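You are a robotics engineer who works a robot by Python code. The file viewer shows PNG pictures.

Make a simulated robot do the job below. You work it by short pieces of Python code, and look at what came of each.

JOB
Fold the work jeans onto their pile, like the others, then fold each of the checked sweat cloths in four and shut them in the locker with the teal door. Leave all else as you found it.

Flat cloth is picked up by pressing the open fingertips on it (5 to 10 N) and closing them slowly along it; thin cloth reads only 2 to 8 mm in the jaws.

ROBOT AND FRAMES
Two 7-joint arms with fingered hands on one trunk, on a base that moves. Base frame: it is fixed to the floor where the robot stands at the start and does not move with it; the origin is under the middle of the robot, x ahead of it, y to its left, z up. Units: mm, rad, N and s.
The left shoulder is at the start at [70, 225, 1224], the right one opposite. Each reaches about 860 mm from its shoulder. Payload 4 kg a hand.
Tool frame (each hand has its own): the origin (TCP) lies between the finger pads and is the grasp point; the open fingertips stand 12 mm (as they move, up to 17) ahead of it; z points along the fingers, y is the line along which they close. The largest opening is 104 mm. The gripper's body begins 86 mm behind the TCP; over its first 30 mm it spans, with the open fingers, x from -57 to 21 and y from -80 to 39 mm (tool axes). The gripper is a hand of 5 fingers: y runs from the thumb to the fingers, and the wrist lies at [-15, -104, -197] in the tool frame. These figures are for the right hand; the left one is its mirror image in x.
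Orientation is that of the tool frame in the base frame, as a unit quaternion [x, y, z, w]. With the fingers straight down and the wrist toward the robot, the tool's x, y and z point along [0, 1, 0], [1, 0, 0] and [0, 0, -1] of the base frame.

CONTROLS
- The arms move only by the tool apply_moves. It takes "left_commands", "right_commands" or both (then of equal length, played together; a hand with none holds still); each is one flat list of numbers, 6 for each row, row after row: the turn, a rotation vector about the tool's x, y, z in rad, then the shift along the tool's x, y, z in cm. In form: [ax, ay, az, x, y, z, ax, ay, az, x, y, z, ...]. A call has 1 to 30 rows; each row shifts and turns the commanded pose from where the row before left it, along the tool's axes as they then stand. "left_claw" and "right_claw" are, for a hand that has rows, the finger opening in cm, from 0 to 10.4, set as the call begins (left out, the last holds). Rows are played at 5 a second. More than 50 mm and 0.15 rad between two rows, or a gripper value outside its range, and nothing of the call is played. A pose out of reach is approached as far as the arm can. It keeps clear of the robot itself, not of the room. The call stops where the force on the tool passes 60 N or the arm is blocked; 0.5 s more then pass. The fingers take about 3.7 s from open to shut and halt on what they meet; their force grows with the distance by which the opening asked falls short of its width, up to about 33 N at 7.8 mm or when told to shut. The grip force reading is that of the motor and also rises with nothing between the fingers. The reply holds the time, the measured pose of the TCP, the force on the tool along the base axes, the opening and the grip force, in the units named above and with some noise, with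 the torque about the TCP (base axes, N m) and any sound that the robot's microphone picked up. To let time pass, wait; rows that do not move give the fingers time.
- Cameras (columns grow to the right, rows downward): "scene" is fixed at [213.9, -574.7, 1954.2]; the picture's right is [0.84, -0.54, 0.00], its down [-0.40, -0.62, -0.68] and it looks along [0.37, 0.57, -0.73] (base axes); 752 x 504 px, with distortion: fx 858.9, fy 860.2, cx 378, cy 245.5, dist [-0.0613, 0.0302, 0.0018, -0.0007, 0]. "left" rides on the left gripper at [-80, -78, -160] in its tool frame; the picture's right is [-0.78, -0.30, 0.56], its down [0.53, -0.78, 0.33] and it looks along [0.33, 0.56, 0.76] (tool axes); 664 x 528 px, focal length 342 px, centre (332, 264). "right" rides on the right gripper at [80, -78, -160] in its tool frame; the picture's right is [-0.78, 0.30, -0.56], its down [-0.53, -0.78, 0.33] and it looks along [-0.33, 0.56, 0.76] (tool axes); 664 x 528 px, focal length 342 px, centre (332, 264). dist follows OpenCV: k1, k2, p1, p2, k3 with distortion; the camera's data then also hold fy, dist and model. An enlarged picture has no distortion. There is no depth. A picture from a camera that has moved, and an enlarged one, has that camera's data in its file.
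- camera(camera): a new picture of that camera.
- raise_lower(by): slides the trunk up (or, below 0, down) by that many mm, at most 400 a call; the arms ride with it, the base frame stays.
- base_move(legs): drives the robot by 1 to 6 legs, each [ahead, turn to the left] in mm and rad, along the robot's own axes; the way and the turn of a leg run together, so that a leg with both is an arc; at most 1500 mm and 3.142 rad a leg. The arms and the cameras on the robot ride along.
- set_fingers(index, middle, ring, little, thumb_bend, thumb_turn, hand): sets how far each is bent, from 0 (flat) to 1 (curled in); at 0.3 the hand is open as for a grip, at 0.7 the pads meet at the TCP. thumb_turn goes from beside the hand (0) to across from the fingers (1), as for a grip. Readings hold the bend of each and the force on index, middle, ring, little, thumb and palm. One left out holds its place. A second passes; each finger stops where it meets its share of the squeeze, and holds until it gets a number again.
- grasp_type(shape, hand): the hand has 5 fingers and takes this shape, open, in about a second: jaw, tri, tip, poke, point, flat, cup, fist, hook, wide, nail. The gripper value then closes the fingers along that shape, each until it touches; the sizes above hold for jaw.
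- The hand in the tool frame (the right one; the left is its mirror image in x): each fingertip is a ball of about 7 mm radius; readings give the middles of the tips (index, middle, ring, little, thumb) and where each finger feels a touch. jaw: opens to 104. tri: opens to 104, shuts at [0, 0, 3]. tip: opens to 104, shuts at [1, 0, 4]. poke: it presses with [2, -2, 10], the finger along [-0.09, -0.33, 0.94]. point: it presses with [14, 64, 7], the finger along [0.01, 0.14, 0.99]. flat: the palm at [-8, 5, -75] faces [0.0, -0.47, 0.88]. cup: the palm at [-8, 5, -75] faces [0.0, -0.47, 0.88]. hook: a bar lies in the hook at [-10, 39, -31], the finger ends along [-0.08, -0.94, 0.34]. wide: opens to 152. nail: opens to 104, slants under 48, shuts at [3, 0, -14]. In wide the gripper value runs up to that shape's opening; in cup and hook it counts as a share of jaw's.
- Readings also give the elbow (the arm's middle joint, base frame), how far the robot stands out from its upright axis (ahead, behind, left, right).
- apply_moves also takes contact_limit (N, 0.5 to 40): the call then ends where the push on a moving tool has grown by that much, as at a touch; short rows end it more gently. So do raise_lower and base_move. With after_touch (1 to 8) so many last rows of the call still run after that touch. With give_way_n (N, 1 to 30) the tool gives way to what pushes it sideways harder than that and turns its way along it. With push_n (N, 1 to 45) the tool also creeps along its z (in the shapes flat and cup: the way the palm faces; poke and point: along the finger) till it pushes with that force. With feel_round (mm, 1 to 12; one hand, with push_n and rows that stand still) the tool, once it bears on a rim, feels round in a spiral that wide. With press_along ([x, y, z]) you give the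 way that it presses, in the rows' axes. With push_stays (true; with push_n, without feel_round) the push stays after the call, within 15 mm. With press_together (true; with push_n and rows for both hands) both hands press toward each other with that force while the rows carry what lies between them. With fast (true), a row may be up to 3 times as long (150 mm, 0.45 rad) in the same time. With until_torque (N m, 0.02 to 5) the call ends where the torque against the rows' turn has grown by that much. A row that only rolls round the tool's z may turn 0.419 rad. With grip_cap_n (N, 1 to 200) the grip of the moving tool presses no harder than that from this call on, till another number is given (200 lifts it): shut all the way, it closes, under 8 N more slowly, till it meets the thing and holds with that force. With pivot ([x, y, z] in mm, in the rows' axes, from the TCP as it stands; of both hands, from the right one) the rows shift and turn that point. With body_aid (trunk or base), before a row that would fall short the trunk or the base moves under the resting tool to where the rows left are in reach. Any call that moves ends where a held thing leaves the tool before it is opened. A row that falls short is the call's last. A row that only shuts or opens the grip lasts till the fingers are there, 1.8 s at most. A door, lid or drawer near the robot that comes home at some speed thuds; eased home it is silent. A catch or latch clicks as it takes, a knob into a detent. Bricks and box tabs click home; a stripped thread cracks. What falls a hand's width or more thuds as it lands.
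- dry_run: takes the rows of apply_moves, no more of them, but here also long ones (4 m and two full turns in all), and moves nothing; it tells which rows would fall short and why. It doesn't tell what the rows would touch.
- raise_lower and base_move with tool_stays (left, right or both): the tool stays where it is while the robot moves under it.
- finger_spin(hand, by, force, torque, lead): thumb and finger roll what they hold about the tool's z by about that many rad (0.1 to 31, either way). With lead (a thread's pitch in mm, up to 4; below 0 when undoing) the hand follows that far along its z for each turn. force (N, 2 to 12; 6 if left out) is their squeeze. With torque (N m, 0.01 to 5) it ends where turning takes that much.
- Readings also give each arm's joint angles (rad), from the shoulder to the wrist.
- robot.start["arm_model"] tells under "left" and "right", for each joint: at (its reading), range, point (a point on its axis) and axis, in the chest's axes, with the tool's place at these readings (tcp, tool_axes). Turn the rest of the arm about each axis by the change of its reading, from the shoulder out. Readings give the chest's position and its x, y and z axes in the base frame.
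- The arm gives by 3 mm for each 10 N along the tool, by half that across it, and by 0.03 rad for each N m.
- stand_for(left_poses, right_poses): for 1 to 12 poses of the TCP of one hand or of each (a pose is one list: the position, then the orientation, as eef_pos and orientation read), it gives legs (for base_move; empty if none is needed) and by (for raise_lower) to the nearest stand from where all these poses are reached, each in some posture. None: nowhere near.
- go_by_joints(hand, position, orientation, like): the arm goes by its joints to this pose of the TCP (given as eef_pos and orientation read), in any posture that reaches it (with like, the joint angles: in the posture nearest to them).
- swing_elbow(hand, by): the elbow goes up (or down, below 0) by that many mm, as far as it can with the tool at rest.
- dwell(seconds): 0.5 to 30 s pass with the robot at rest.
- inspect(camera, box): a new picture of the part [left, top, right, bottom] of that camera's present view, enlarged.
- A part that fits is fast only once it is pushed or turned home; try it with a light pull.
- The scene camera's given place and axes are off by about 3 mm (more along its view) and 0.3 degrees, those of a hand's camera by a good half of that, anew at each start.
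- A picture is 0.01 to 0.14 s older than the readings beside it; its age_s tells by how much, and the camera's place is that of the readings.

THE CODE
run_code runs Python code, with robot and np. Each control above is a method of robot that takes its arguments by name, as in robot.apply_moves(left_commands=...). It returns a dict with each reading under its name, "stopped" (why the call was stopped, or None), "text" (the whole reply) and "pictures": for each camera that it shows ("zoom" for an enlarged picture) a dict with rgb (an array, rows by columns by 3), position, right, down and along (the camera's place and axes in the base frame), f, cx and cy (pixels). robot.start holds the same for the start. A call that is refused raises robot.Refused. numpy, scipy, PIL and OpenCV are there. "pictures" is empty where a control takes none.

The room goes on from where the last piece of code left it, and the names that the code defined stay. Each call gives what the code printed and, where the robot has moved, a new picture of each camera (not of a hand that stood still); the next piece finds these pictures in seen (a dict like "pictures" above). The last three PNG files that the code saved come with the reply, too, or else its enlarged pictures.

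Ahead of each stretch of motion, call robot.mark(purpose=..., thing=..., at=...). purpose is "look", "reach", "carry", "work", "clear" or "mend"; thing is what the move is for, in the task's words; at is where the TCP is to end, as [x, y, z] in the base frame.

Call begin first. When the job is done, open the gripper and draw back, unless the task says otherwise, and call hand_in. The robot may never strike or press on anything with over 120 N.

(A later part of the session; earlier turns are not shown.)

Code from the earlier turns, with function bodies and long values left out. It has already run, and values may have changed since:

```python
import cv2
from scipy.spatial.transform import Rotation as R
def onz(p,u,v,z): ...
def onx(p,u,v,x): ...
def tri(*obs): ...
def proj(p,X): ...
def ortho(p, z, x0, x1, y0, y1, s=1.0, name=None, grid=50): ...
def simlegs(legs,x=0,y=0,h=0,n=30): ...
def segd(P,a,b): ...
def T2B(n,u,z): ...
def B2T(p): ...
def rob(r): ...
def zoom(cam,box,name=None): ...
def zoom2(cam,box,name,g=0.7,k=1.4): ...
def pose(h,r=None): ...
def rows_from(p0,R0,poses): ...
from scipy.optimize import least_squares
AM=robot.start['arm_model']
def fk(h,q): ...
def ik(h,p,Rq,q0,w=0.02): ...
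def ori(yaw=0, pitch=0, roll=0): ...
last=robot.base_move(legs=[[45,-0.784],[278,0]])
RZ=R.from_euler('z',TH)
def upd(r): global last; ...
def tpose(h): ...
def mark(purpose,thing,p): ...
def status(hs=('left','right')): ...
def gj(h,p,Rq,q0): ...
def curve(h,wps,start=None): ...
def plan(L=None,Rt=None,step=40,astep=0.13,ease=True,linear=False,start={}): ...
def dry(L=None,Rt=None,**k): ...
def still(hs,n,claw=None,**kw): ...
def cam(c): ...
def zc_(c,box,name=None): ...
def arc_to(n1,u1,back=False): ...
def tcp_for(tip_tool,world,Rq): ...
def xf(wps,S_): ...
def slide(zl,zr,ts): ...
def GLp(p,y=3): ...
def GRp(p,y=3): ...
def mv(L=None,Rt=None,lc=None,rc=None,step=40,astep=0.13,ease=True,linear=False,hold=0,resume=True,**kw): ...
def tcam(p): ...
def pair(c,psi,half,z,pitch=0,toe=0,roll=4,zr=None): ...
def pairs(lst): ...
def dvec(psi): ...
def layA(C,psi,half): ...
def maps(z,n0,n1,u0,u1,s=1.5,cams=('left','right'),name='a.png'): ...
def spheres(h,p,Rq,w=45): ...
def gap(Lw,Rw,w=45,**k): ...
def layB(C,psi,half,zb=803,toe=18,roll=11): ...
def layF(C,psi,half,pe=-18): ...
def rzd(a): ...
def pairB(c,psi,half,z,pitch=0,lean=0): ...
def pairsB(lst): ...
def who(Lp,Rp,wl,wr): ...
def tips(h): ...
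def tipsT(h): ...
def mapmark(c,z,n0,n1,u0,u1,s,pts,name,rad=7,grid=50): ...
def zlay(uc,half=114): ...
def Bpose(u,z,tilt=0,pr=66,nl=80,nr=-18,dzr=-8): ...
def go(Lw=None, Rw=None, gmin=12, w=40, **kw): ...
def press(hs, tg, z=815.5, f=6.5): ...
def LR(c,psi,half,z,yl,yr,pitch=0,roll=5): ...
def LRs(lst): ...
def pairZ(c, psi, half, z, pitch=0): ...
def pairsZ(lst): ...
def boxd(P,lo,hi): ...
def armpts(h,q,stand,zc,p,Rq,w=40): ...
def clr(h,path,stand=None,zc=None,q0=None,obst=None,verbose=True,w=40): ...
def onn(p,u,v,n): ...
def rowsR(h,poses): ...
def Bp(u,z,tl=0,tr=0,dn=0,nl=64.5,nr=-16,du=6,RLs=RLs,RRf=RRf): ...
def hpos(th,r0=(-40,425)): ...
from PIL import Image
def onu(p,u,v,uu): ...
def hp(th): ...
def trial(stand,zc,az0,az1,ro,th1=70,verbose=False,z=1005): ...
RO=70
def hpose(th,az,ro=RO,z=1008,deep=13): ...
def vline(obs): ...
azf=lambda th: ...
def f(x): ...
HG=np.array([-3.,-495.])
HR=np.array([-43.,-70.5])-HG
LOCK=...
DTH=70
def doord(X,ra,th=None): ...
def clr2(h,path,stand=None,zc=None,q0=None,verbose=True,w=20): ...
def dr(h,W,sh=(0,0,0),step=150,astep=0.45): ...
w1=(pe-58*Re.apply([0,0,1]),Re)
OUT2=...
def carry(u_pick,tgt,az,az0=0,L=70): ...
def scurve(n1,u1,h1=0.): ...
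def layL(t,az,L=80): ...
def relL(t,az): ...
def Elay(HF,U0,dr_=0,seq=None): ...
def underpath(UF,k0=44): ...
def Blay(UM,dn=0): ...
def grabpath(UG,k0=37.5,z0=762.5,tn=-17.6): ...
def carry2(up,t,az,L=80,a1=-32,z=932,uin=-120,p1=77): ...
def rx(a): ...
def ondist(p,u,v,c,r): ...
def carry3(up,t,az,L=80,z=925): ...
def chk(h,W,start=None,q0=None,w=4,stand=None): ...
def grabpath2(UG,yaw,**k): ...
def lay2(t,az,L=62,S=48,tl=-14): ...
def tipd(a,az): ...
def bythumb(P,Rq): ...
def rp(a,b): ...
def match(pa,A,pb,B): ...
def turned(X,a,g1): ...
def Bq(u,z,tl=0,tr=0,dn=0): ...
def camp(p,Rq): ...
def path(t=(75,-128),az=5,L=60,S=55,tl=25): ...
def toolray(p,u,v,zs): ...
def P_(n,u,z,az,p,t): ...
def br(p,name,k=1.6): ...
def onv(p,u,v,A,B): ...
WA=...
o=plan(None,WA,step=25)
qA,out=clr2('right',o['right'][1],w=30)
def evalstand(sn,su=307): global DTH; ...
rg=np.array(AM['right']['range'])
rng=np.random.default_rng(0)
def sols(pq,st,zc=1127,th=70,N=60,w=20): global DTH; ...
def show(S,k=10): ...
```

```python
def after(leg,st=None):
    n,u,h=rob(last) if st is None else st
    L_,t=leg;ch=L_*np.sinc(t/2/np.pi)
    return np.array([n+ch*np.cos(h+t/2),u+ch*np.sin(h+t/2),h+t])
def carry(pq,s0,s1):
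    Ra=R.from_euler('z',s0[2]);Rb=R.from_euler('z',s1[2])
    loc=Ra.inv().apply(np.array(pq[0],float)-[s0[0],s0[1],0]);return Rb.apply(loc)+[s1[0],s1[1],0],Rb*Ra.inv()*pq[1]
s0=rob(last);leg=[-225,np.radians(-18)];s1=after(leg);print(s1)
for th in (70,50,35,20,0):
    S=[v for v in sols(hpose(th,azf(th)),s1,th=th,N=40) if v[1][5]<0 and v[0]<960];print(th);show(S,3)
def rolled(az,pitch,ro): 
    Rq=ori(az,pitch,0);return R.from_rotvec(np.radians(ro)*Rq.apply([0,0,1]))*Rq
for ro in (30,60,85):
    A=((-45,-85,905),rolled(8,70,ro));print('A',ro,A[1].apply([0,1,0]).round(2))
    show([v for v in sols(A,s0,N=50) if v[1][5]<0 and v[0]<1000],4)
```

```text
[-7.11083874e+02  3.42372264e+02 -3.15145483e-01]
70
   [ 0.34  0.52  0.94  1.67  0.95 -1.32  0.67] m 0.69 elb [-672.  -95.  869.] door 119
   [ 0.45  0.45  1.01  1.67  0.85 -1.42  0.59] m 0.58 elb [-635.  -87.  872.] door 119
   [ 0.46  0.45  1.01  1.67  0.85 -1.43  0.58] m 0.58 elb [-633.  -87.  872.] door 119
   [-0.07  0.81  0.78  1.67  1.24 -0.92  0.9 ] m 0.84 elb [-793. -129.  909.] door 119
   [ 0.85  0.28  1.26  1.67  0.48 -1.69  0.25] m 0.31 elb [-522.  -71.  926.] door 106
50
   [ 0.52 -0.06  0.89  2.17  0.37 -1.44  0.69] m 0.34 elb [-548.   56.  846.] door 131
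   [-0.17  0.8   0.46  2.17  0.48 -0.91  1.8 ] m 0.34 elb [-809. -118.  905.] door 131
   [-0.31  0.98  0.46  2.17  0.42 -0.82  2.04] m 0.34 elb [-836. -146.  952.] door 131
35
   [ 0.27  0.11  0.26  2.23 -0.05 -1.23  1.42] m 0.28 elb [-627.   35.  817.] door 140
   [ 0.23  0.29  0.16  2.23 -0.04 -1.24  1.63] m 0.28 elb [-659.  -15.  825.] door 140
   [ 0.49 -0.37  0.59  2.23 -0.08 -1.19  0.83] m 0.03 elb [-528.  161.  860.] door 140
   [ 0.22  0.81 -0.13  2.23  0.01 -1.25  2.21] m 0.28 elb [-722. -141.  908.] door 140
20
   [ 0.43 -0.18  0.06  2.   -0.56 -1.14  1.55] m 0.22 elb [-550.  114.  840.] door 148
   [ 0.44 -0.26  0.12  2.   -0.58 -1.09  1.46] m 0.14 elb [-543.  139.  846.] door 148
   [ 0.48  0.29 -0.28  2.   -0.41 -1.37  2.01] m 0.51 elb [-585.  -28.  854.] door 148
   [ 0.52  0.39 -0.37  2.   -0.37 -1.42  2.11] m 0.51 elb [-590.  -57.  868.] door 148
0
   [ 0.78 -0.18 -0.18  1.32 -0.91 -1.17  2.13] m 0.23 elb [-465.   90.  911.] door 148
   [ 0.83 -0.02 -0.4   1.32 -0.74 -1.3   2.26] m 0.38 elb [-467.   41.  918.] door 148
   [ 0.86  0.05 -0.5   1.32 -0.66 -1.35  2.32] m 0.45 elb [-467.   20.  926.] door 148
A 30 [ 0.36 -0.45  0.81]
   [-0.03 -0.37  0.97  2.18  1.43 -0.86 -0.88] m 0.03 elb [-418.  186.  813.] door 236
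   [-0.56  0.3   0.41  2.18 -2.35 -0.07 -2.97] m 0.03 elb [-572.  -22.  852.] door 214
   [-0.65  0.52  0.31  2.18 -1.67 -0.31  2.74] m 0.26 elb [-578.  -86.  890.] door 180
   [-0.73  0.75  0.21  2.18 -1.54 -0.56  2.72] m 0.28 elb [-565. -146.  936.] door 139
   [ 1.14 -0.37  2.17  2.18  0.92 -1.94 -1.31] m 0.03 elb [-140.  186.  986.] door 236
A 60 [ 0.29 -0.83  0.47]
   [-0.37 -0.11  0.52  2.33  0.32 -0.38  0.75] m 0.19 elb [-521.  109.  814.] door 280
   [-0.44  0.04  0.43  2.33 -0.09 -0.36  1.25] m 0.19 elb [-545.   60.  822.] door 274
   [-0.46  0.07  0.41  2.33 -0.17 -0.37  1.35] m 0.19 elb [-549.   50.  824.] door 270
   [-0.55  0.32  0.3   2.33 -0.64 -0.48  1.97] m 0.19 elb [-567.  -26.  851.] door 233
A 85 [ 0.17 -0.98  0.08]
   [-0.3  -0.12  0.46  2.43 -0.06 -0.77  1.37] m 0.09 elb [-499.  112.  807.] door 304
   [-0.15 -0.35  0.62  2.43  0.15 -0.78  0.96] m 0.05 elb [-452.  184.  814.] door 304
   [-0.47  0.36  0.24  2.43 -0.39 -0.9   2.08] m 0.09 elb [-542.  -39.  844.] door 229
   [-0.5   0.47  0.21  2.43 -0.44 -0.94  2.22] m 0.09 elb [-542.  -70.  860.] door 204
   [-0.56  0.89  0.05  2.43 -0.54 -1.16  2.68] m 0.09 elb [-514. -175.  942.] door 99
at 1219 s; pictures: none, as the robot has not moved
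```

```python
def fkT(q,st,zc=1127):
    a,b,_=fk('right',q);Rs=R.from_euler('z',st[2])
    return Rs.apply(a)+[st[0],st[1],zc],Rs*R.from_matrix(b)
def clrq(q,st,w=30,th=70):
    p,Rq=fkT(q,st);X,ra,el=armpts('right',q,st,1127,p,Rq,w)
    dw=min((boxd(X,*b)-ra).min() for b in (LOCK[0],LOCK[2],LOCK[3],LOCK[4]));df=(boxd(X,*LOCK[1])-ra).min()
    return p.round(),el.round(),round(dw),round(df),round(doord(X,ra,th)),round((boxd(X,[-8,0,778],[750,2140,803])-ra).min())
qn=np.array(last['right_joint angles'])
A=((-40,-95,905),rolled(4,71,72))
Rs=R.from_euler('z',s0[2])
qA,e,er=ik('right',Rs.inv().apply(np.array(A[0])-[s0[0],s0[1],1127]),Rs.inv()*A[1],np.array([-0.5,0.55,0.2,2.36,-0.65,-0.75,2.25]));print(qA.round(2),e)
for f in np.linspace(0,1,9): print(round(f,2),clrq(qn+(qA-qn)*f,s0))
print('drive')
for f in np.linspace(0,1,6): print(clrq(qA,after([leg[0]*f,leg[1]*f])))
A1=carry(A,s0,s1);print(A1[0].round(),A1[1].apply([0,0,1]).round(2),A1[1].apply([0,1,0]).round(2))
Wp=[((-478,-245,975),ori(-86,0,73)),((-506,-325,1000),ori(-80,0,72)),((-500,-385,1012),ori(-76,0,71)),w1,hpose(70,16)]
o=plan(None,Wp,step=30,start={'right':A1})
q,out=clr2('right',o['right'][1],w=36,q0=qA,stand=s1)
for th in range(70,-1,-10):
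    DTH=th;q,e=clr2('right',[hpose(th,azf(th))],w=20,q0=q,stand=s1)
DTH=70
```

```text
[-0.51  0.47  0.18  2.36 -0.68 -0.83  2.25] 0.0016356734607090799
0.0 (array([   4., -150.,  869.]), array([-414., -247., 1155.]), 98, 49, 15, 147)
0.12 (array([ 20., -84., 864.]), array([-404., -247., 1105.]), 40, 38, 18, 82)
0.25 (array([ 28., -33., 869.]), array([-403., -240., 1056.]), -8, 41, 25, 46)
0.38 (array([ 32.,  -0., 881.]), array([-411., -226., 1009.]), -11, 60, 36, 52)
0.5 (array([ 31.,  13., 895.]), array([-428., -206.,  965.]), -11, 79, 52, 68)
0.62 (array([ 26.,   7., 907.]), array([-451., -180.,  927.]), -9, 84, 78, 81)
0.75 (array([ 14., -16., 914.]), array([-480., -148.,  897.]), -8, 86, 114, 90)
0.88 (array([ -7., -51., 913.]), array([-512., -111.,  875.]), 20, 87, 158, 96)
1.0 (array([-40., -95., 905.]), array([-547.,  -70.,  862.]), 63, 98, 204, 115)
drive
(array([-40., -95., 905.]), array([-547.,  -70.,  862.]), 63, 98, 204, 115)
(array([-111., -121.,  905.]), array([-615.,  -64.,  862.]), 136, 152, 214, 162)
(array([-184., -142.,  905.]), array([-683.,  -54.,  862.]), 209, 213, 174, 223)
(array([-258., -159.,  905.]), array([-751.,  -40.,  862.]), 283, 280, 137, 289)
(array([-332., -172.,  905.]), array([-817.,  -22.,  862.]), 356, 350, 103, 357)
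(array([-408., -179.,  905.]), array([-882.,    1.,  862.]), 429, 422, 93, 426)
[-408. -179.  905.] [ 0.92 -0.23 -0.33] [-0.13 -0.95  0.29]
[-417. -184.  915.] 0.0 0.0 [-0.57  0.52  0.25  2.39 -0.58 -0.82  2.26] elb [-896.  -11.  877.] wall 439 floor 434 door 85 table 438
[-436. -197.  934.] 0.0 0.0 [-0.69  0.61  0.41  2.43 -0.37 -0.77  2.3 ] elb [-922.  -31.  911.] wall 461 floor 458 door 74 table 465
[-453. -212.  951.] 0.0 0.0 [-0.84  0.68  0.62  2.44 -0.15 -0.68  2.33] elb [-947.  -46.  949.] wall 484 floor 481 door 65 table 492
[-469. -231.  967.] 0.0 0.0 [-1.    0.75  0.83  2.39  0.07 -0.55  2.36] elb [-967.  -58.  991.] wall 506 floor 503 door 54 table 520
[-483. -254.  979.] 0.0 0.0 [-1.12  0.77  0.99  2.32  0.34 -0.41  2.25] elb [-977.  -63. 1020.] wall 526 floor 518 door 42 table 546
[-495. -279.  988.] 0.0 0.0 [-1.12  0.77  1.07  2.22  0.74 -0.34  1.87] elb [-978.  -62. 1021.] wall 527 floor 532 door 39 table 570
[-504. -306.  995.] 0.0 0.0 [-1.12  0.8   1.13  2.11  1.16 -0.32  1.48] elb [-974.  -70. 1025.] wall 527 floor 542 door 39 table 593
[-506. -335. 1002.] 0.0 0.0 [-1.08  0.84  1.16  1.99  1.5  -0.37  1.13] elb [-963.  -84. 1023.] wall 521 floor 545 door 47 table 611
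[-504. -363. 1007.] 0.0 0.0 [-0.98  0.89  1.15  1.86  1.68 -0.46  0.92] elb [-945. -100. 1012.] wall 512 floor 545 door 49 table 627
[-496. -390. 1014.] 0.0 0.0 [-0.89  0.96  1.13  1.72  1.8  -0.55  0.78] elb [-924. -121. 1011.] wall 499 floor 539 door 51 table 638
[-469. -400. 1021.] 0.0 0.0 [-0.86  1.06  1.09  1.66  1.8  -0.52  0.79] elb [-907. -142. 1025.] wall 471 floor 517 door 38 table 627
[-441. -400. 1020.] 0.0 0.0 [-0.86  1.13  1.02  1.64  1.79 -0.46  0.85] elb [-892. -157. 1039.] wall 442 floor 490 door 15 table 606
[-415. -391. 1010.] 0.0 0.0 [-0.89  1.19  0.96  1.65  1.74 -0.36  0.94] elb [-883. -167. 1051.] wall 418 floor 462 door -6 table 579
[-404. -384. 1004.] 0.0 0.0 [-0.91  1.22  0.93  1.67  1.69 -0.3   1.01] elb [-879. -171. 1058.] wall 409 floor 450 door -9 table 564
[-404. -384. 1004.] 0.0 0.0 [-0.91  1.22  0.93  1.67  1.69 -0.3   1.01] elb [-879. -171. 1058.] wall 412 floor 452 door -9 table 568
[-379. -315. 1004.] 0.0 0.0 [-0.48  0.99  0.7   1.97  0.87 -0.61  1.62] elb [-864. -142.  970.] wall 408 floor 430 door -9 table 507
[-342. -251. 1004.] 0.0 0.0 [-0.21  0.85  0.46  2.17  0.47 -0.89  1.86] elb [-818. -127.  918.] wall 402 floor 398 door -9 table 444
[-294. -195. 1004.] 0.0 0.0 [ 0.07  0.69  0.15  2.25  0.14 -1.15  1.96] elb [-744. -108.  878.] wall 333 floor 358 door -9 table 381
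[-238. -148. 1004.] 0.0 0.0 [ 0.31  0.49 -0.12  2.18 -0.16 -1.32  1.98] elb [-660.  -73.  855.] wall 262 floor 311 door -9 table 320
[-174. -111. 1004.] 0.0 0.0 [ 0.49  0.31 -0.3   2.   -0.4  -1.38  2.03] elb [-587.  -34.  857.] wall 188 floor 261 door -7 table 264
[-104.  -86. 1004.] 0.0 0.0 [ 0.66  0.15 -0.4   1.71 -0.58 -1.38  2.14] elb [-524.    0.  879.] wall 113 floor 214 door -5 table 221
[ -31.  -73. 1004.] 0.0 0.0 [ 0.85  0.02 -0.45  1.32 -0.69 -1.33  2.29] elb [-467.   29.  922.] wall 40 floor 176 door -3 table 184
at 1219 s; pictures: none, as the robot has not moved
```

```python
def ikel(pq,st,q0,ez,zc=1127):
    Rs=R.from_euler('z',st[2]);p=Rs.inv().apply(np.array(pq[0],float)-[st[0],st[1],zc]);Rt=(Rs.inv()*pq[1]).as_matrix()
    lo=rg[:,0]+0.03;hi=rg[:,1]-0.03;q0=np.clip(q0,lo+1e-3,hi-1e-3)
    def f(q):
        a,b,P=fk('right',q);return np.r_[(a-p)/100,R.from_matrix(b@Rt.T).as_rotvec()*2,(P[3][2]+zc-ez)/300,0.005*(q-q0)]
    s=least_squares(f,q0,bounds=(lo,hi));return s.x,np.linalg.norm(f(s.x)[:6])*100
WA=[((-25,-128,890),rolled(-2,58,28)),A]
o=plan(None,WA,step=25);q,out=clr2('right',o['right'][1],w=34)
for ez in range(1170,850,-35):
    q,e=ikel(A,s0,q,ez);print(ez,q.round(2),round(e,1),clrq(q,s0)[1:])
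d=robot.dry_run(right_commands=o['right'][0]);print(d['text'][:900])
```

```text
[   1. -149.  872.] 0.0 0.0 [ 0.19  1.7  -0.97  2.08 -0.91 -0.8   2.51] elb [-414. -247. 1154.] wall 101 floor 52 door 15 table 146
[  -7. -144.  877.] 0.0 0.0 [ 0.19  1.69 -1.01  2.12 -0.91 -0.93  2.58] elb [-414. -248. 1150.] wall 102 floor 60 door 15 table 141
[ -14. -139.  882.] 0.0 0.0 [ 0.18  1.66 -1.03  2.15 -0.91 -1.05  2.63] elb [-413. -248. 1143.] wall 99 floor 66 door 15 table 136
[ -20. -134.  886.] 0.0 0.0 [ 0.17  1.63 -1.05  2.18 -0.91 -1.17  2.68] elb [-411. -248. 1132.] wall 94 floor 72 door 15 table 132
[ -25. -128.  890.] 0.0 0.0 [ 0.16  1.59 -1.05  2.2  -0.9  -1.28  2.71] elb [-409. -248. 1118.] wall 89 floor 77 door 16 table 128
[ -28. -123.  893.] 0.0 0.0 [ 0.16  1.57 -1.05  2.23 -0.87 -1.33  2.78] elb [-408. -248. 1112.] wall 84 floor 82 door 17 table 124
[ -32. -118.  896.] 0.0 0.0 [ 0.16  1.55 -1.05  2.26 -0.83 -1.37  2.85] elb [-407. -248. 1106.] wall 80 floor 86 door 17 table 121
[ -35. -113.  898.] 0.0 0.0 [ 0.17  1.53 -1.05  2.28 -0.8  -1.42  2.91] elb [-406. -247. 1100.] wall 75 floor 91 door 18 table 119
[ -37. -108.  901.] 0.1 0.0 [ 0.07  1.51 -0.94  2.31 -0.76 -1.45  2.97] elb [-406. -246. 1091.] wall 72 floor 95 door 19 table 117
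[ -39. -103.  903.] 0.1 0.0 [-0.35  1.42 -0.47  2.33 -0.75 -1.43  2.97] elb [-424. -243. 1066.] wall 68 floor 99 door 17 table 115
[-40. -98. 904.] 0.0 0.0 [-0.42  1.32 -0.34  2.35 -0.73 -1.41  2.97] elb [-440. -236. 1039.] wall 64 floor 99 door 21 table 114
[-40. -95. 905.] 0.0 0.0 [-0.43  1.27 -0.31  2.36 -0.72 -1.4   2.97] elb [-446. -231. 1026.] wall 62 floor 98 door 26 table 114
1170 [-0.38  1.44 -0.36  2.41 -0.56 -1.46  2.97] 22.5 (array([-421., -244., 1074.]), 65, 108, 16, 124)
1135 [-0.38  1.4  -0.36  2.4  -0.59 -1.45  2.97] 17.1 (array([-426., -242., 1063.]), 64, 106, 17, 122)
1100 [-0.39  1.36 -0.35  2.39 -0.63 -1.44  2.97] 11.6 (array([-432., -239., 1051.]), 64, 103, 18, 119)
1065 [-0.41  1.32 -0.34  2.37 -0.67 -1.43  2.97] 6.2 (array([-438., -236., 1039.]), 63, 101, 21, 117)
1030 [-0.43  1.28 -0.32  2.36 -0.71 -1.41  2.97] 0.7 (array([-445., -232., 1027.]), 63, 98, 25, 115)
995 [-0.52  1.14 -0.16  2.36 -0.74 -1.31  2.86] 0.0 (array([-474., -216.,  995.]), 63, 98, 46, 115)
960 [-0.56  0.98 -0.05  2.36 -0.76 -1.19  2.73] 0.0 (array([-501., -192.,  960.]), 63, 98, 79, 115)
925 [-0.56  0.82  0.03  2.36 -0.76 -1.07  2.59] 0.0 (array([-523., -159.,  925.]), 63, 98, 118, 115)
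890 [-0.54  0.63  0.11  2.36 -0.73 -0.94  2.42] 0.0 (array([-540., -115.,  890.]), 63, 98, 165, 115)
855 [-0.5   0.42  0.2   2.36 -0.66 -0.79  2.2 ] 0.0 (array([-548.,  -56.,  855.]), 63, 98, 215, 115)
every row is in reach
right fingertips at the last pose, as now bent (base frame): [[634.0, 71.0, 916.0], [630.0, 64.0, 901.0], [623.0, 56.0, 887.0], [609.0, 46.0, 878.0], [614.0, 114.0, 896.0]]
at 1219 s; pictures: scene
```

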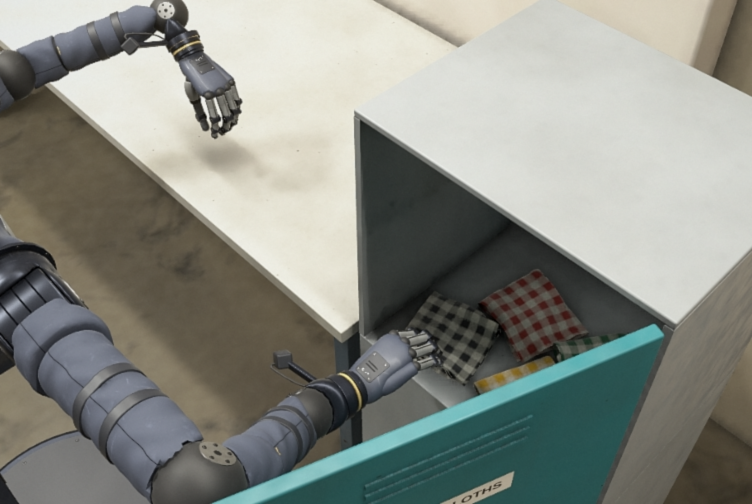

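```python
mark('reach','teal locker door handle',hpose(70,16)[0])
go(None,WA,step=22,astep=0.12)
status(['right'])
q=np.array(last['right_joint angles']);print(clrq(q,rob(last)))
```

```text
t 1221.7 stopped None rob [-4.89801e+02  3.07101e+02 -1.00000e-03] zc 1126.8
  right [-39.4 -94.6 904.4] y [ 0.17 -0.94  0.29] z [ 0.94  0.07 -0.33] F [ 0.1 -1.1 -2.1] w 37.3 gf 0.1 [0.0, 0.0, 0.1, 0.0, 0.0, 0.0] q [-0.34  1.32 -0.43  2.36 -0.7  -1.45  3.01] elb [-432. -238. 1036.]
(array([-40., -92., 905.]), array([-433., -236., 1036.]), 61, 98, 22, 113)
at 1222 s; pictures: scene, right
```

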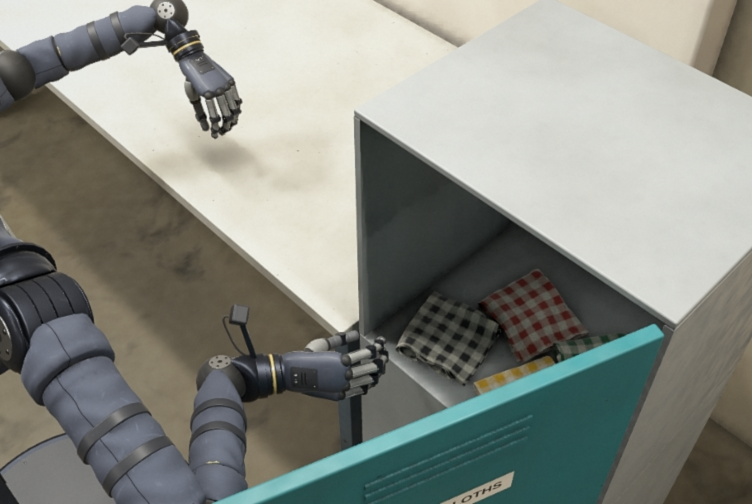

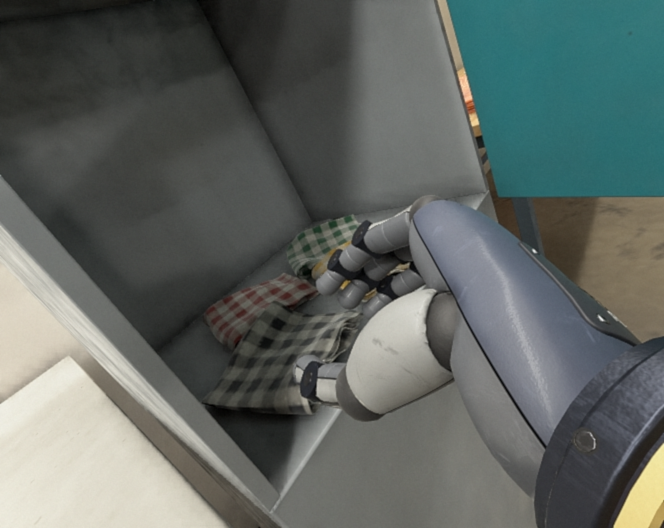

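```python
ps=zc_('scene',[385,255,665,410]);br(ps,'s1.png',1.4)
pr=zc_('right',[180,195,420,425]);br(pr,'r1.png',1.4)
Image.fromarray(cam('left')['rgb']).save('l1.png')
```

```text
at 1222 s; pictures: s1.png, r1.png, l1.png
```

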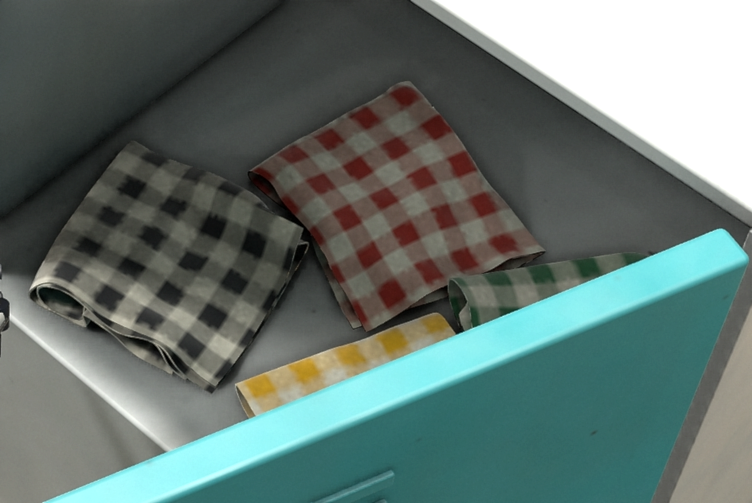

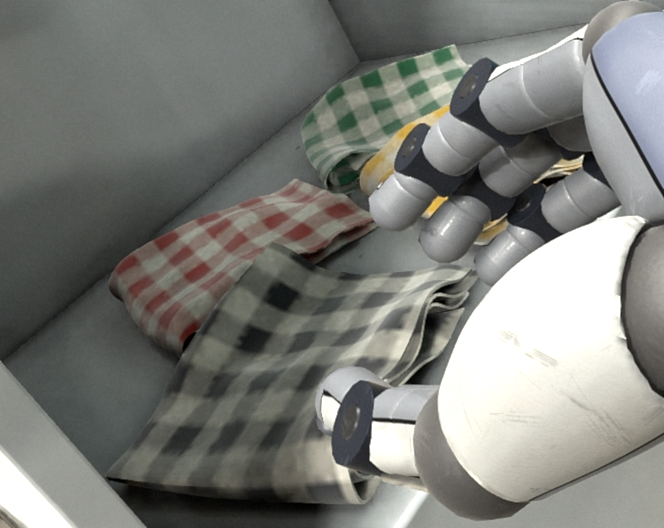

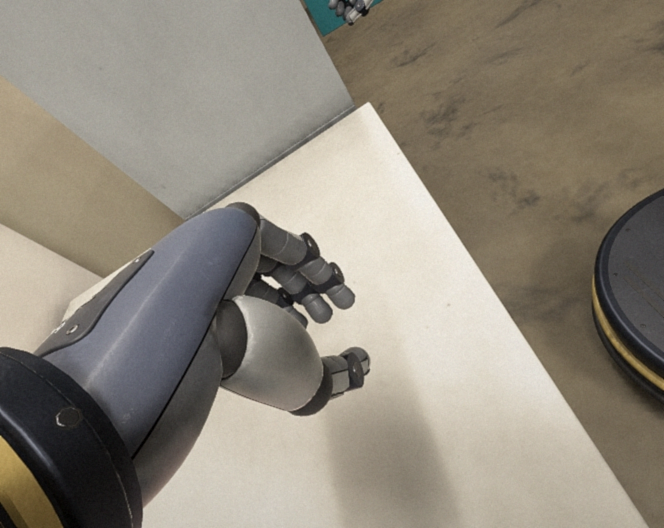

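```python
r=upd(robot.swing_elbow(hand='right',by=-175));print(r['stopped'])
status(['right'])
q=np.array(last['right_joint angles']);s0=rob(last)
C=[clrq(q,after([leg[0]*f,leg[1]*f]),w=38) for f in np.linspace(0,1,7)]
print(C)
if min(c[4] for c in C)>50:
    r=upd(robot.base_move(legs=[[float(leg[0]),float(leg[1])]]));print(r['text'][:300])
    status()
```

```text
None
t 1223.6 stopped None rob [-4.89801e+02  3.07101e+02 -1.00000e-03] zc 1127.1
  right [-39.5 -94.4 905.1] y [ 0.17 -0.94  0.29] z [ 0.94  0.07 -0.33] F [ 0.5 -0.3 -2. ] w 37.3 gf 0.1 [0.0, 0.1, 0.0, 0.0, 0.0, 0.0] q [-0.51  0.45  0.18  2.36 -0.68 -0.82  2.23] elb [-547.  -67.  860.]
[(array([-40., -91., 905.]), array([-547.,  -66.,  860.]), 60, 98, 208, 110), (array([ -99., -113.,  905.]), array([-604.,  -61.,  860.]), 121, 142, 219, 149), (array([-159., -132.,  905.]), array([-661.,  -54.,  860.]), 182, 191, 190, 198), (array([-220., -148.,  905.]), array([-717.,  -43.,  860.]), 243, 245, 157, 251), (array([-282., -160.,  905.]), array([-772.,  -30.,  860.]), 304, 302, 126, 307), (array([-344., -170.,  905.]), array([-827.,  -14.,  860.]), 365, 361, 99, 364), (array([-407., -176.,  905.]), array([-881.,    6.,  860.]), 426, 420, 94, 422)]
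time_s: 1225.9
left_eef_pos: [467.1, 475.3, 914.3]
left_orientation: [0.992, -0.051, -0.068, 0.093]
left_wrist_force: [0.6, -1.2, -0.7]
left_wrist_torque: [0.08, -0.18, -0.15]
left_grip_width: 22.0
left_finger_force: 0.0
left_shape: jaw
left_bend: [0.61, 0.61, 0.62, 0.61, 0.62, 1.0]
left_finger forc
t 1225.9 stopped None rob [-7.09451e+02  3.42665e+02 -3.19000e-01] zc 1127.0
  left [-116.3  313.2  914.3] y [-0.27 -0.94  0.19] z [-0.18 -0.15 -0.97] F [ 0.4 -1.3 -0.7] w 22.0 gf 0.0 [0.0, 0.0, 0.0, 0.1, 0.0, 0.0] q [ 1.17  0.66 -0.98  1.24  1.95 -1.46 -1.03] elb [-273.  634. 1032.]
  right [-409.9 -178.7  904.7] y [-0.14 -0.95  0.29] z [ 0.92 -0.23 -0.33] F [ 0.1 -1.4 -1.2] w 37.3 gf 0.1 [0.0, 0.0, 0.1, 0.1, 0.1, 0.0] q [-0.51  0.45  0.18  2.36 -0.68 -0.82  2.24] elb [-883.    7.  860.]
at 1226 s; pictures: scene, right, left
```

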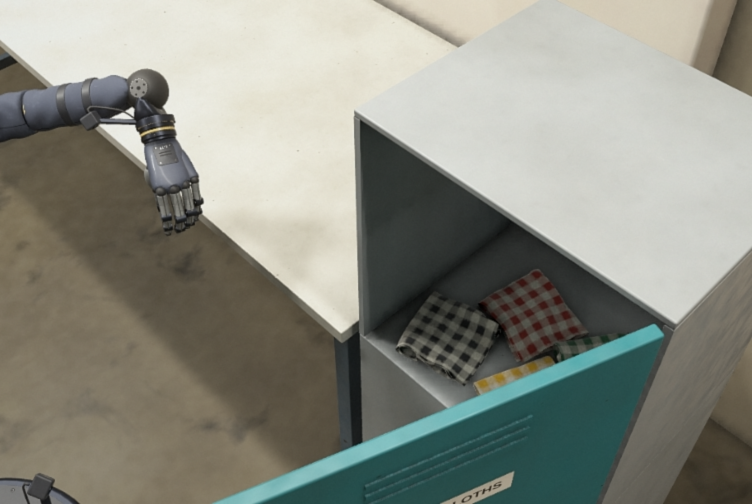

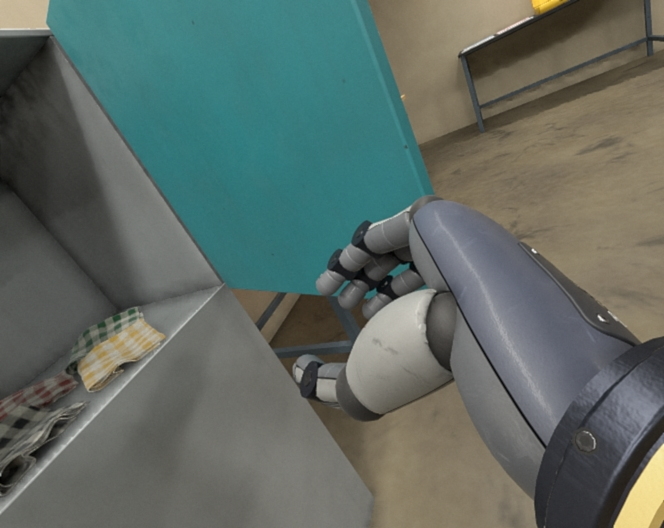

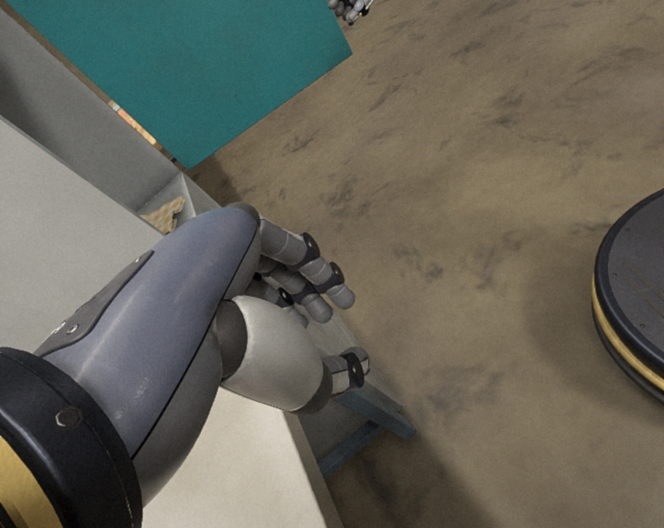

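```python
pl=cam('left');pr=cam('right');psn=cam('scene')
for th in (68,70,72):
    X=rzd(th).apply([[19,474,797],[19,0,797],[0,474,797],[0,474,1277],[19,474,1277]])+[*HG,0]
    print(th,X[0].round(),'left',proj(pl,X)[:2,:2].round(),'right',proj(pr,X)[:,:2].round().tolist())
print(onz(pl,352,55,797).round(),onz(pl,191,168,797).round())
Wp=[((-478,-240,972),ori(-92,0,73)),((-508,-320,998),ori(-84,0,72)),((-502,-385,1012),ori(-77,0,71))]
Wh=[(np.array([-462.,-402,1022]),w1[1])]
o=plan(None,Wp+Wh,step=30)
q,out=clr2('right',o['right'][1],w=38)
d=robot.dry_run(right_commands=o['right'][0]);print(d['text'][:600])
```

```text
68 [-435. -300.  797.] left [[351.  56.]
 [186. 170.]] right [[444.0, 322.0], [225.0, 289.0], [453.0, 309.0], [110.0, -592.0], [62.0, -630.0]]
70 [-442. -315.  797.] left [[350.  54.]
 [186. 170.]] right [[452.0, 311.0], [226.0, 289.0], [460.0, 298.0], [147.0, -562.0], [104.0, -598.0]]
72 [-448. -330.  797.] left [[348.  51.]
 [186. 170.]] right [[460.0, 300.0], [226.0, 289.0], [466.0, 288.0], [179.0, -533.0], [142.0, -568.0]]
[-440. -301.  797.] [ -11. -460.  797.]
[-419. -183.  914.] 0.0 0.0 [-0.56  0.5   0.24  2.4  -0.59 -0.82  2.25] elb [-895.   -3.  873.] wall 440 floor 435 door 86 table 439
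[-438. -196.  933.] 0.0 0.0 [-0.66  0.57  0.39  2.45 -0.4  -0.81  2.28] elb [-918.  -21.  901.] wall 462 floor 459 door 77 table 465
[-455. -211.  950.] 0.0 0.0 [-0.78  0.64  0.57  2.46 -0.19 -0.76  2.31] elb [-939.  -35.  932.] wall 483 floor 481 door 70 table 492
[-471. -230.  966.] 0.0 0.0 [-0.91  0.69  0.76  2.44  0.03 -0.67  2.34] elb [-958.  -45.  965.] wall 505 floor 503 door 56 table 518
[-485. -252.  978.] 0.0 0.0 [-1.05  0.74  0.93  2.38  0.21 -0.55  2.33] elb [-973.  -54. 1001.] wall 527 floor 521 door 45 table 544
[-498. -277.  986.] 0.0 0.0 [-1.12  0.76  1.05  2.29  0.44 -0.42  2.17] elb [-979.  -58. 1019.] wall 532 floor 536 door 43 table 569
[-506. -303.  994.] 0.0 0.0 [-1.12  0.78  1.12  2.18  0.82 -0.35  1.81] elb [-977.  -63. 1023.] wall 531 floor 545 door 43 table 591
[-508. -331. 1001.] 0.0 0.0 [-1.12  0.83  1.16  2.05  1.23 -0.33  1.43] elb [-969.  -79. 1030.] wall 524 floor 548 door 49 table 609
[-506. -360. 1006.] 0.0 0.0 [-1.02  0.88  1.16  1.91  1.56 -0.41  1.06] elb [-952.  -95. 1018.] wall 516 floor 547 door 50 table 625
[-501. -387. 1013.] 0.0 0.0 [-0.89  0.94  1.14  1.75  1.76 -0.54  0.82] elb [-928. -114. 1008.] wall 505 floor 543 door 53 table 639
[-476. -399. 1019.] 0.0 0.0 [-0.85  1.03  1.09  1.67  1.79 -0.54  0.79] elb [-909. -137. 1019.] wall 478 floor 522 door 42 table 630
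[-462. -402. 1022.] 0.0 0.0 [-0.83  1.08  1.06  1.65  1.8  -0.53  0.79] elb [-900. -146. 1025.] wall 463 floor 510 door 35 table 623
every row is in reach
right fingertips at the last pose, as now bent (base frame): [[280.0, -312.0, 1027.0], [275.0, -315.0, 1011.0], [267.0, -320.0, 996.0], [253.0, -329.0, 986.0], [255.0, -268.0, 1021.0]]
at 1226 s; pictures: scene
```

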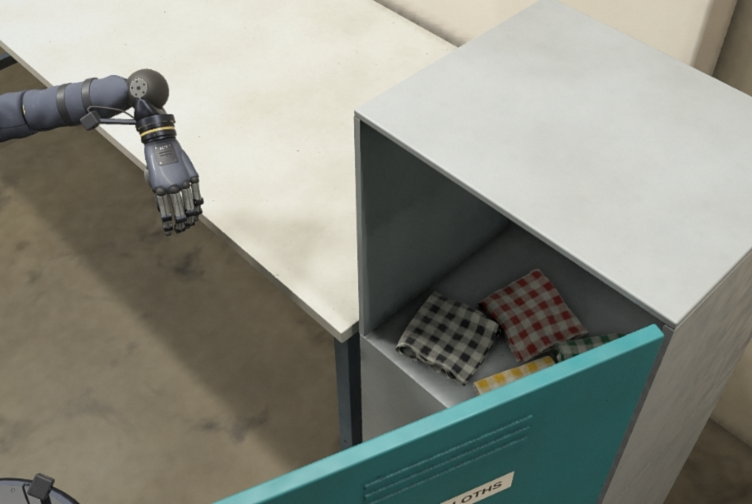

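```python
for th in (68,70,72):
    X=rzd(th).apply([[19,0,1277],[19,300,1277],[0,300,1277]])+[*HG,0]
    print(th,proj(psn,X)[:,:2].round().tolist())
go(None,Wp+[(np.array([-472.,-408,1024]),w1[1])],step=32,rc=44)
status(['right'])
pr=cam('right');im=pr['rgb'].copy()
for th,c in ((70,(255,0,0)),(72,(255,255,0))):
    uv=proj(pr,[[*hp(th),z] for z in np.linspace(933,1074,12)])
    for u_,v_,_ in uv: cv2.circle(im,(int(u_),int(v_)),2,c,-1)
Image.fromarray(im).save('r1.png')
```

```text
68 [[654.0, 324.0], [374.0, 422.0], [382.0, 440.0]]
70 [[654.0, 324.0], [378.0, 432.0], [387.0, 449.0]]
72 [[653.0, 325.0], [382.0, 442.0], [392.0, 459.0]]
t 1228.5 stopped None rob [-7.09451e+02  3.42665e+02 -3.19000e-01] zc 1126.6
  right [-473.  -408.  1024.7] y [ 0.27 -0.96  0.01] z [ 0.91  0.25 -0.34] F [ 0.  -0.3 -2.3] w 43.8 gf 0.0 [0.0, 0.1, 0.0, 0.0, 0.1, 0.0] q [-0.82  1.07  1.08  1.63  1.82 -0.57  0.76] elb [-903. -145. 1021.]
at 1228 s; pictures: scene, right, r1.png
```

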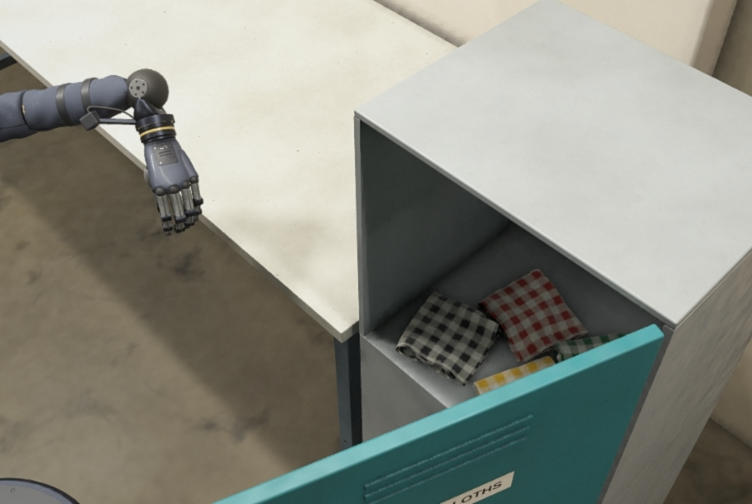

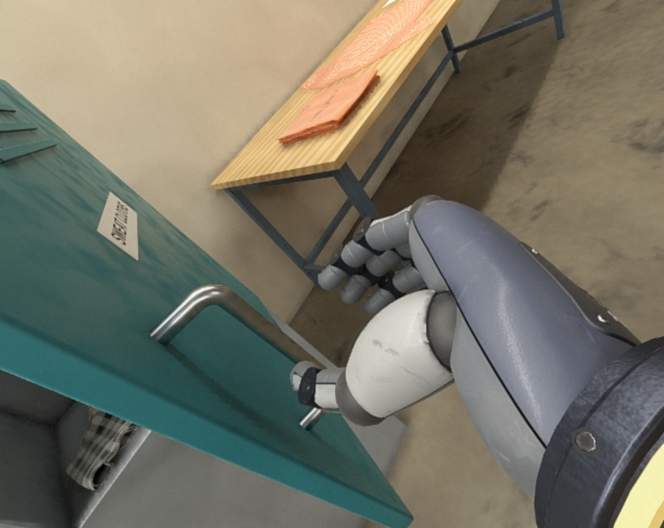

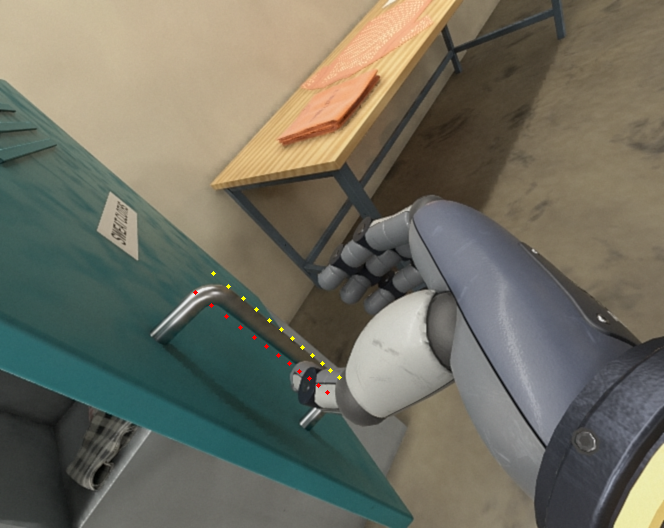

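```python
H=hpose(71,16.4);print(H[0].round())
pre=(H[0]-38*H[1].apply([0,0,1]),H[1])
go(None,[pre,H],step=16)
print(RZ.inv().apply(last['right_wrist_force']).round(1),last['right_finger forces'])
r=still(['right'],7,claw=0,grip_cap_n=16)
status(['right'])
```

```text
[-406. -391. 1004.]
[ 0.1 -0.1 -1.9] [0.0, 0.0, 0.0, 0.0, 0.0, 0.0]
t 1233.5 stopped None rob [-7.09451e+02  3.42665e+02 -3.19000e-01] zc 1126.6
  right [-404.6 -391.2 1003. ] y [ 0.28 -0.96  0.01] z [ 0.9   0.26 -0.35] F [ 0.9 -0.3 -1.5] w 0.0 gf 15.9 [0.1, 0.0, 2.5, 4.0, 4.0, 0.0] q [-0.82  1.22  0.87  1.64  1.7  -0.34  0.96] elb [-876. -173. 1050.]
at 1234 s; pictures: scene, right
```

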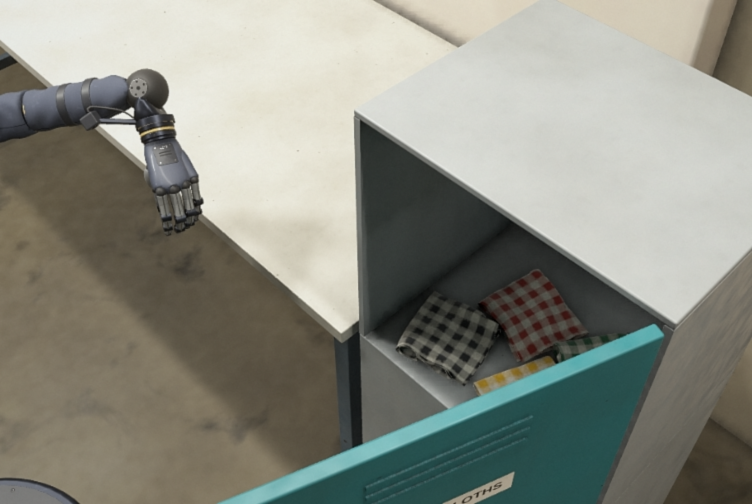

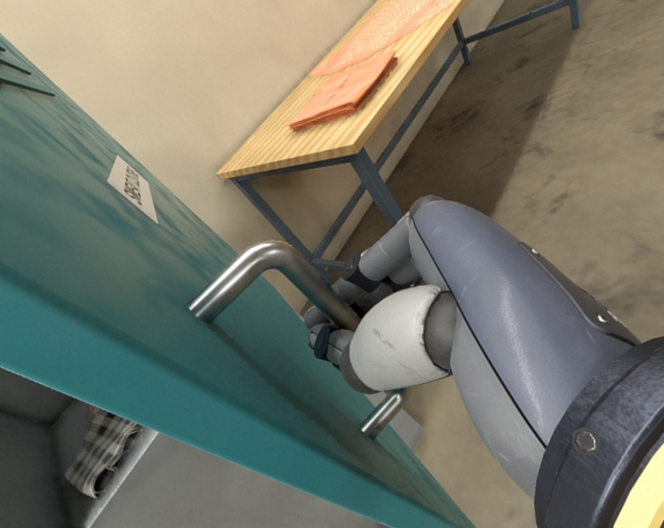

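```python
mark('work','teal locker door (shut it)',hpose(0,azf(0))[0])
Wa=[hpose(th,azf(th)) for th in np.linspace(71,24,13)[1:]]
Wb=[hpose(th,azf(th)) for th in np.linspace(24,3.5,6)[1:]]
o=plan(None,Wa+Wb,step=24);print(len(o['right'][1]))
d=robot.dry_run(right_commands=o['right'][0]);print(d['text'][:300])
go(None,Wa,step=22)
status(['right'])
F=np.linalg.norm(last['right_wrist_force'])
if F<12 and not last['stopped']:
    go(None,Wb,step=18)
    status(['right'])
```

```text
22
every row is in reach
right fingertips at the last pose, as now bent (base frame): [[603.0, 104.0, 1014.0], [596.0, 105.0, 998.0], [589.0, 101.0, 983.0], [572.0, 102.0, 972.0], [600.0, 111.0, 1007.0]]
t 1237.3 stopped None rob [-7.09451e+02  3.42665e+02 -3.19000e-01] zc 1126.7
  right [-199.5 -124.6 1006.6] y [-0.06 -1.   -0.01] z [ 0.94 -0.06 -0.34] F [ 1.7 -3.3 -7.6] w 0.0 gf 15.6 [2.4, 0.0, 3.1, 4.2, 1.1, 0.0] q [ 0.5   0.56 -0.41  2.09 -0.23 -1.43  2.21] elb [-624. -103.  888.]
t 1239.7 stopped None rob [-7.09451e+02  3.42665e+02 -3.19000e-01] zc 1126.8
  right [ -58.1  -79.2 1004.9] y [-0.22 -0.98 -0.  ] z [ 0.92 -0.2  -0.35] F [ 0.6 -6.2 -5.3] w 0.0 gf 16.0 [18.5, 0.0, 2.2, 2.9, 18.3, 0.1] q [ 0.85  0.17 -0.61  1.48 -0.52 -1.44  2.34] elb [-487.  -18.  923.]
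at 1240 s; pictures: scene, right
```

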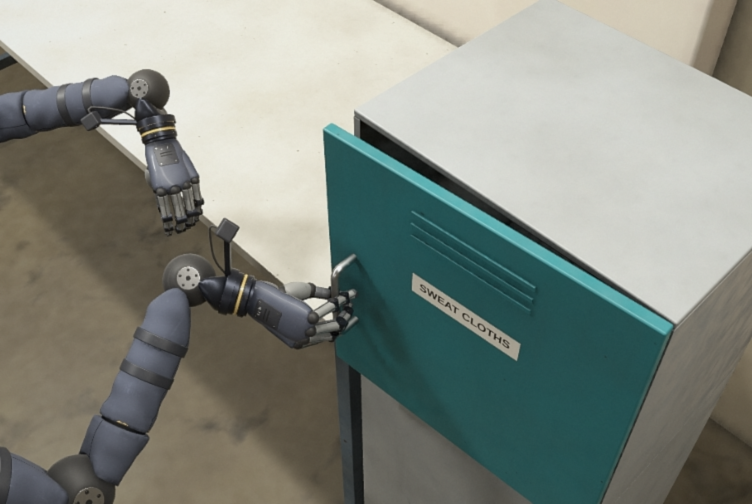

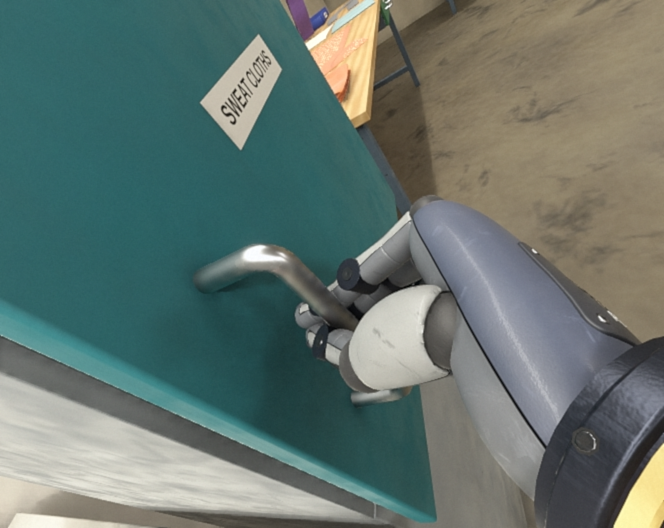

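```python
Wc=[(hpose(th,azf(th))[0]+[0,-2,0],hpose(th,azf(th))[1]) for th in (2,0.5,-1,-2.5)]
r=mv(None,Wc,step=4,ease=False,contact_limit=10)
status(['right']);print([l for l in r['text'].split('\n') if 'sound' in l or 'hear' in l or 'click' in l or 'thud' in l])
zc_('scene',[300,90,460,220],'s1.png')
```

```text
STOP stopped in row 11 (right hand): the force on the tool changed by as much as was asked; the commanded pose now lies on the row's line, as far along as the tool got
t 1242.4 stopped stopped in row 11 (right hand): the force on the tool changed by as much as was asked; the commanded pose now lies on the row's line, as far along as the tool got rob [-7.09353e+02  3.42646e+02 -3.17000e-01] zc 1126.9
  right [ -26.4  -74.  1006.5] y [-0.25 -0.97  0.01] z [ 0.9  -0.24 -0.35] F [-3.3 -3.6 -6.5] w 0.0 gf 16.4 [5.3, 0.0, 2.3, 5.9, 3.8, 0.1] q [ 0.94  0.1  -0.63  1.28 -0.56 -1.41  2.4 ] elb [-462.   -1.  945.]
['heard: click']
at 1242 s; pictures: scene, right, s1.png
```

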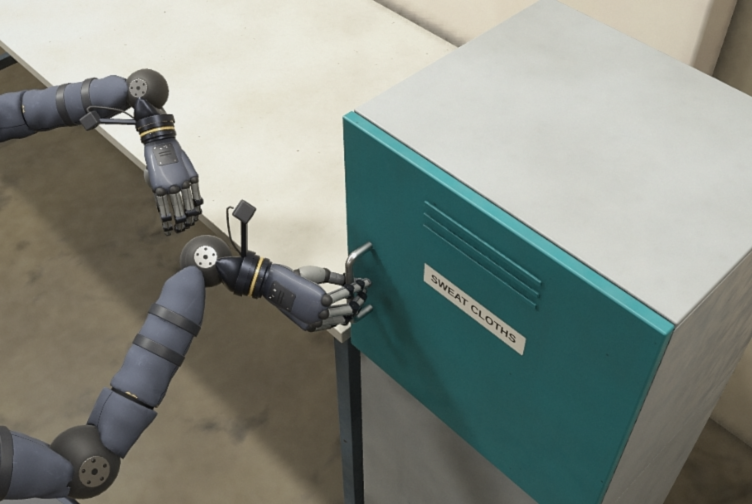

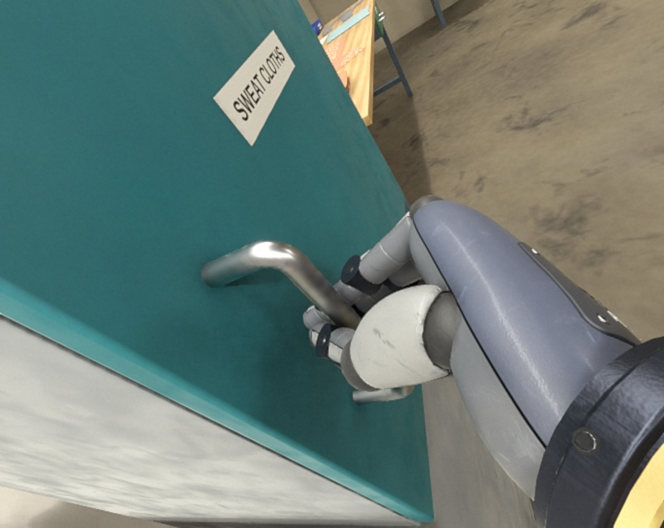

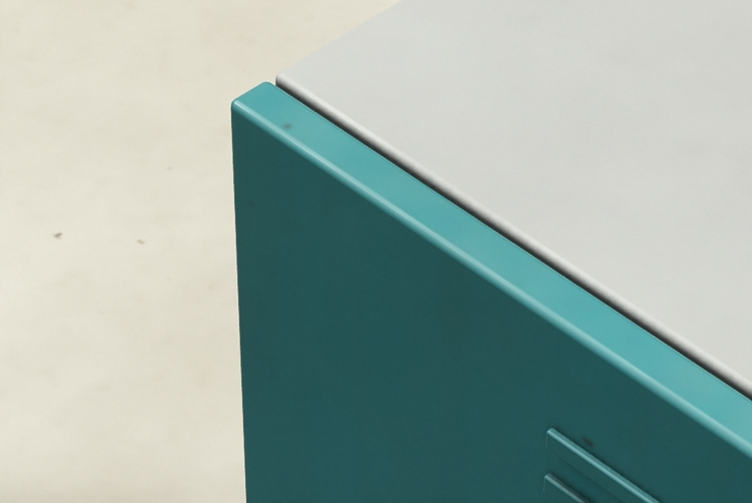

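```python
p0,R0=tpose('right');zt=R0.apply([0,0,1]);end=p0-150*zt+[0,0,-30]
mark('clear','teal locker door handle',end)
r=still(['right'],8,claw=46)
status(['right'])
if last['right_grip_width']>38 and max(last['right_finger forces'])<1:
    go(None,[(p0-45*zt,R0)],step=14)
    pl_,Rl=tpose('left')
    go([(pl_,Rl)],[(end,R0)],step=16,lc=80,rc=80)
status()
a=zc_('scene',[300,90,720,420],'s1.png')
s=robot.start['pictures']['scene']['rgb'];c=cam('scene')['rgb']
Image.fromarray(np.hstack([s,c])).save('cmp.png')
```

```text
t 1245.8 stopped None rob [-7.09451e+02  3.42665e+02 -3.19000e-01] zc 1126.9
  right [ -26.1  -73.6 1006.4] y [-0.25 -0.97  0.01] z [ 0.9  -0.24 -0.35] F [ 0.6 -0.8 -2.8] w 45.3 gf 0.1 [0.1, 0.0, 0.0, 0.1, 0.1, 0.0] q [ 0.94  0.1  -0.63  1.28 -0.56 -1.41  2.4 ] elb [-462.   -1.  945.]
t 1249.3 stopped None rob [-7.09451e+02  3.42665e+02 -3.19000e-01] zc 1126.6
  left [-116.6  313.   914.7] y [-0.27 -0.94  0.19] z [-0.18 -0.15 -0.97] F [-0.1 -2.7 -0.2] w 82.0 gf 0.1 [0.0, 0.1, 0.0, 0.0, 0.1, 0.1] q [ 1.17  0.66 -0.98  1.24  1.95 -1.46 -1.02] elb [-273.  634. 1031.]
  right [-162.2  -38.9 1028.9] y [-0.25 -0.97  0.01] z [ 0.9  -0.24 -0.35] F [ 0.3 -1.  -2.7] w 79.1 gf 0.1 [0.1, 0.0, 0.0, 0.0, 0.0, 0.1] q [ 0.71  0.23 -0.64  1.93 -0.6  -1.76  2.22] elb [-523.  -25.  892.]
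at 1249 s; pictures: scene, right, left, s1.png, cmp.png
```

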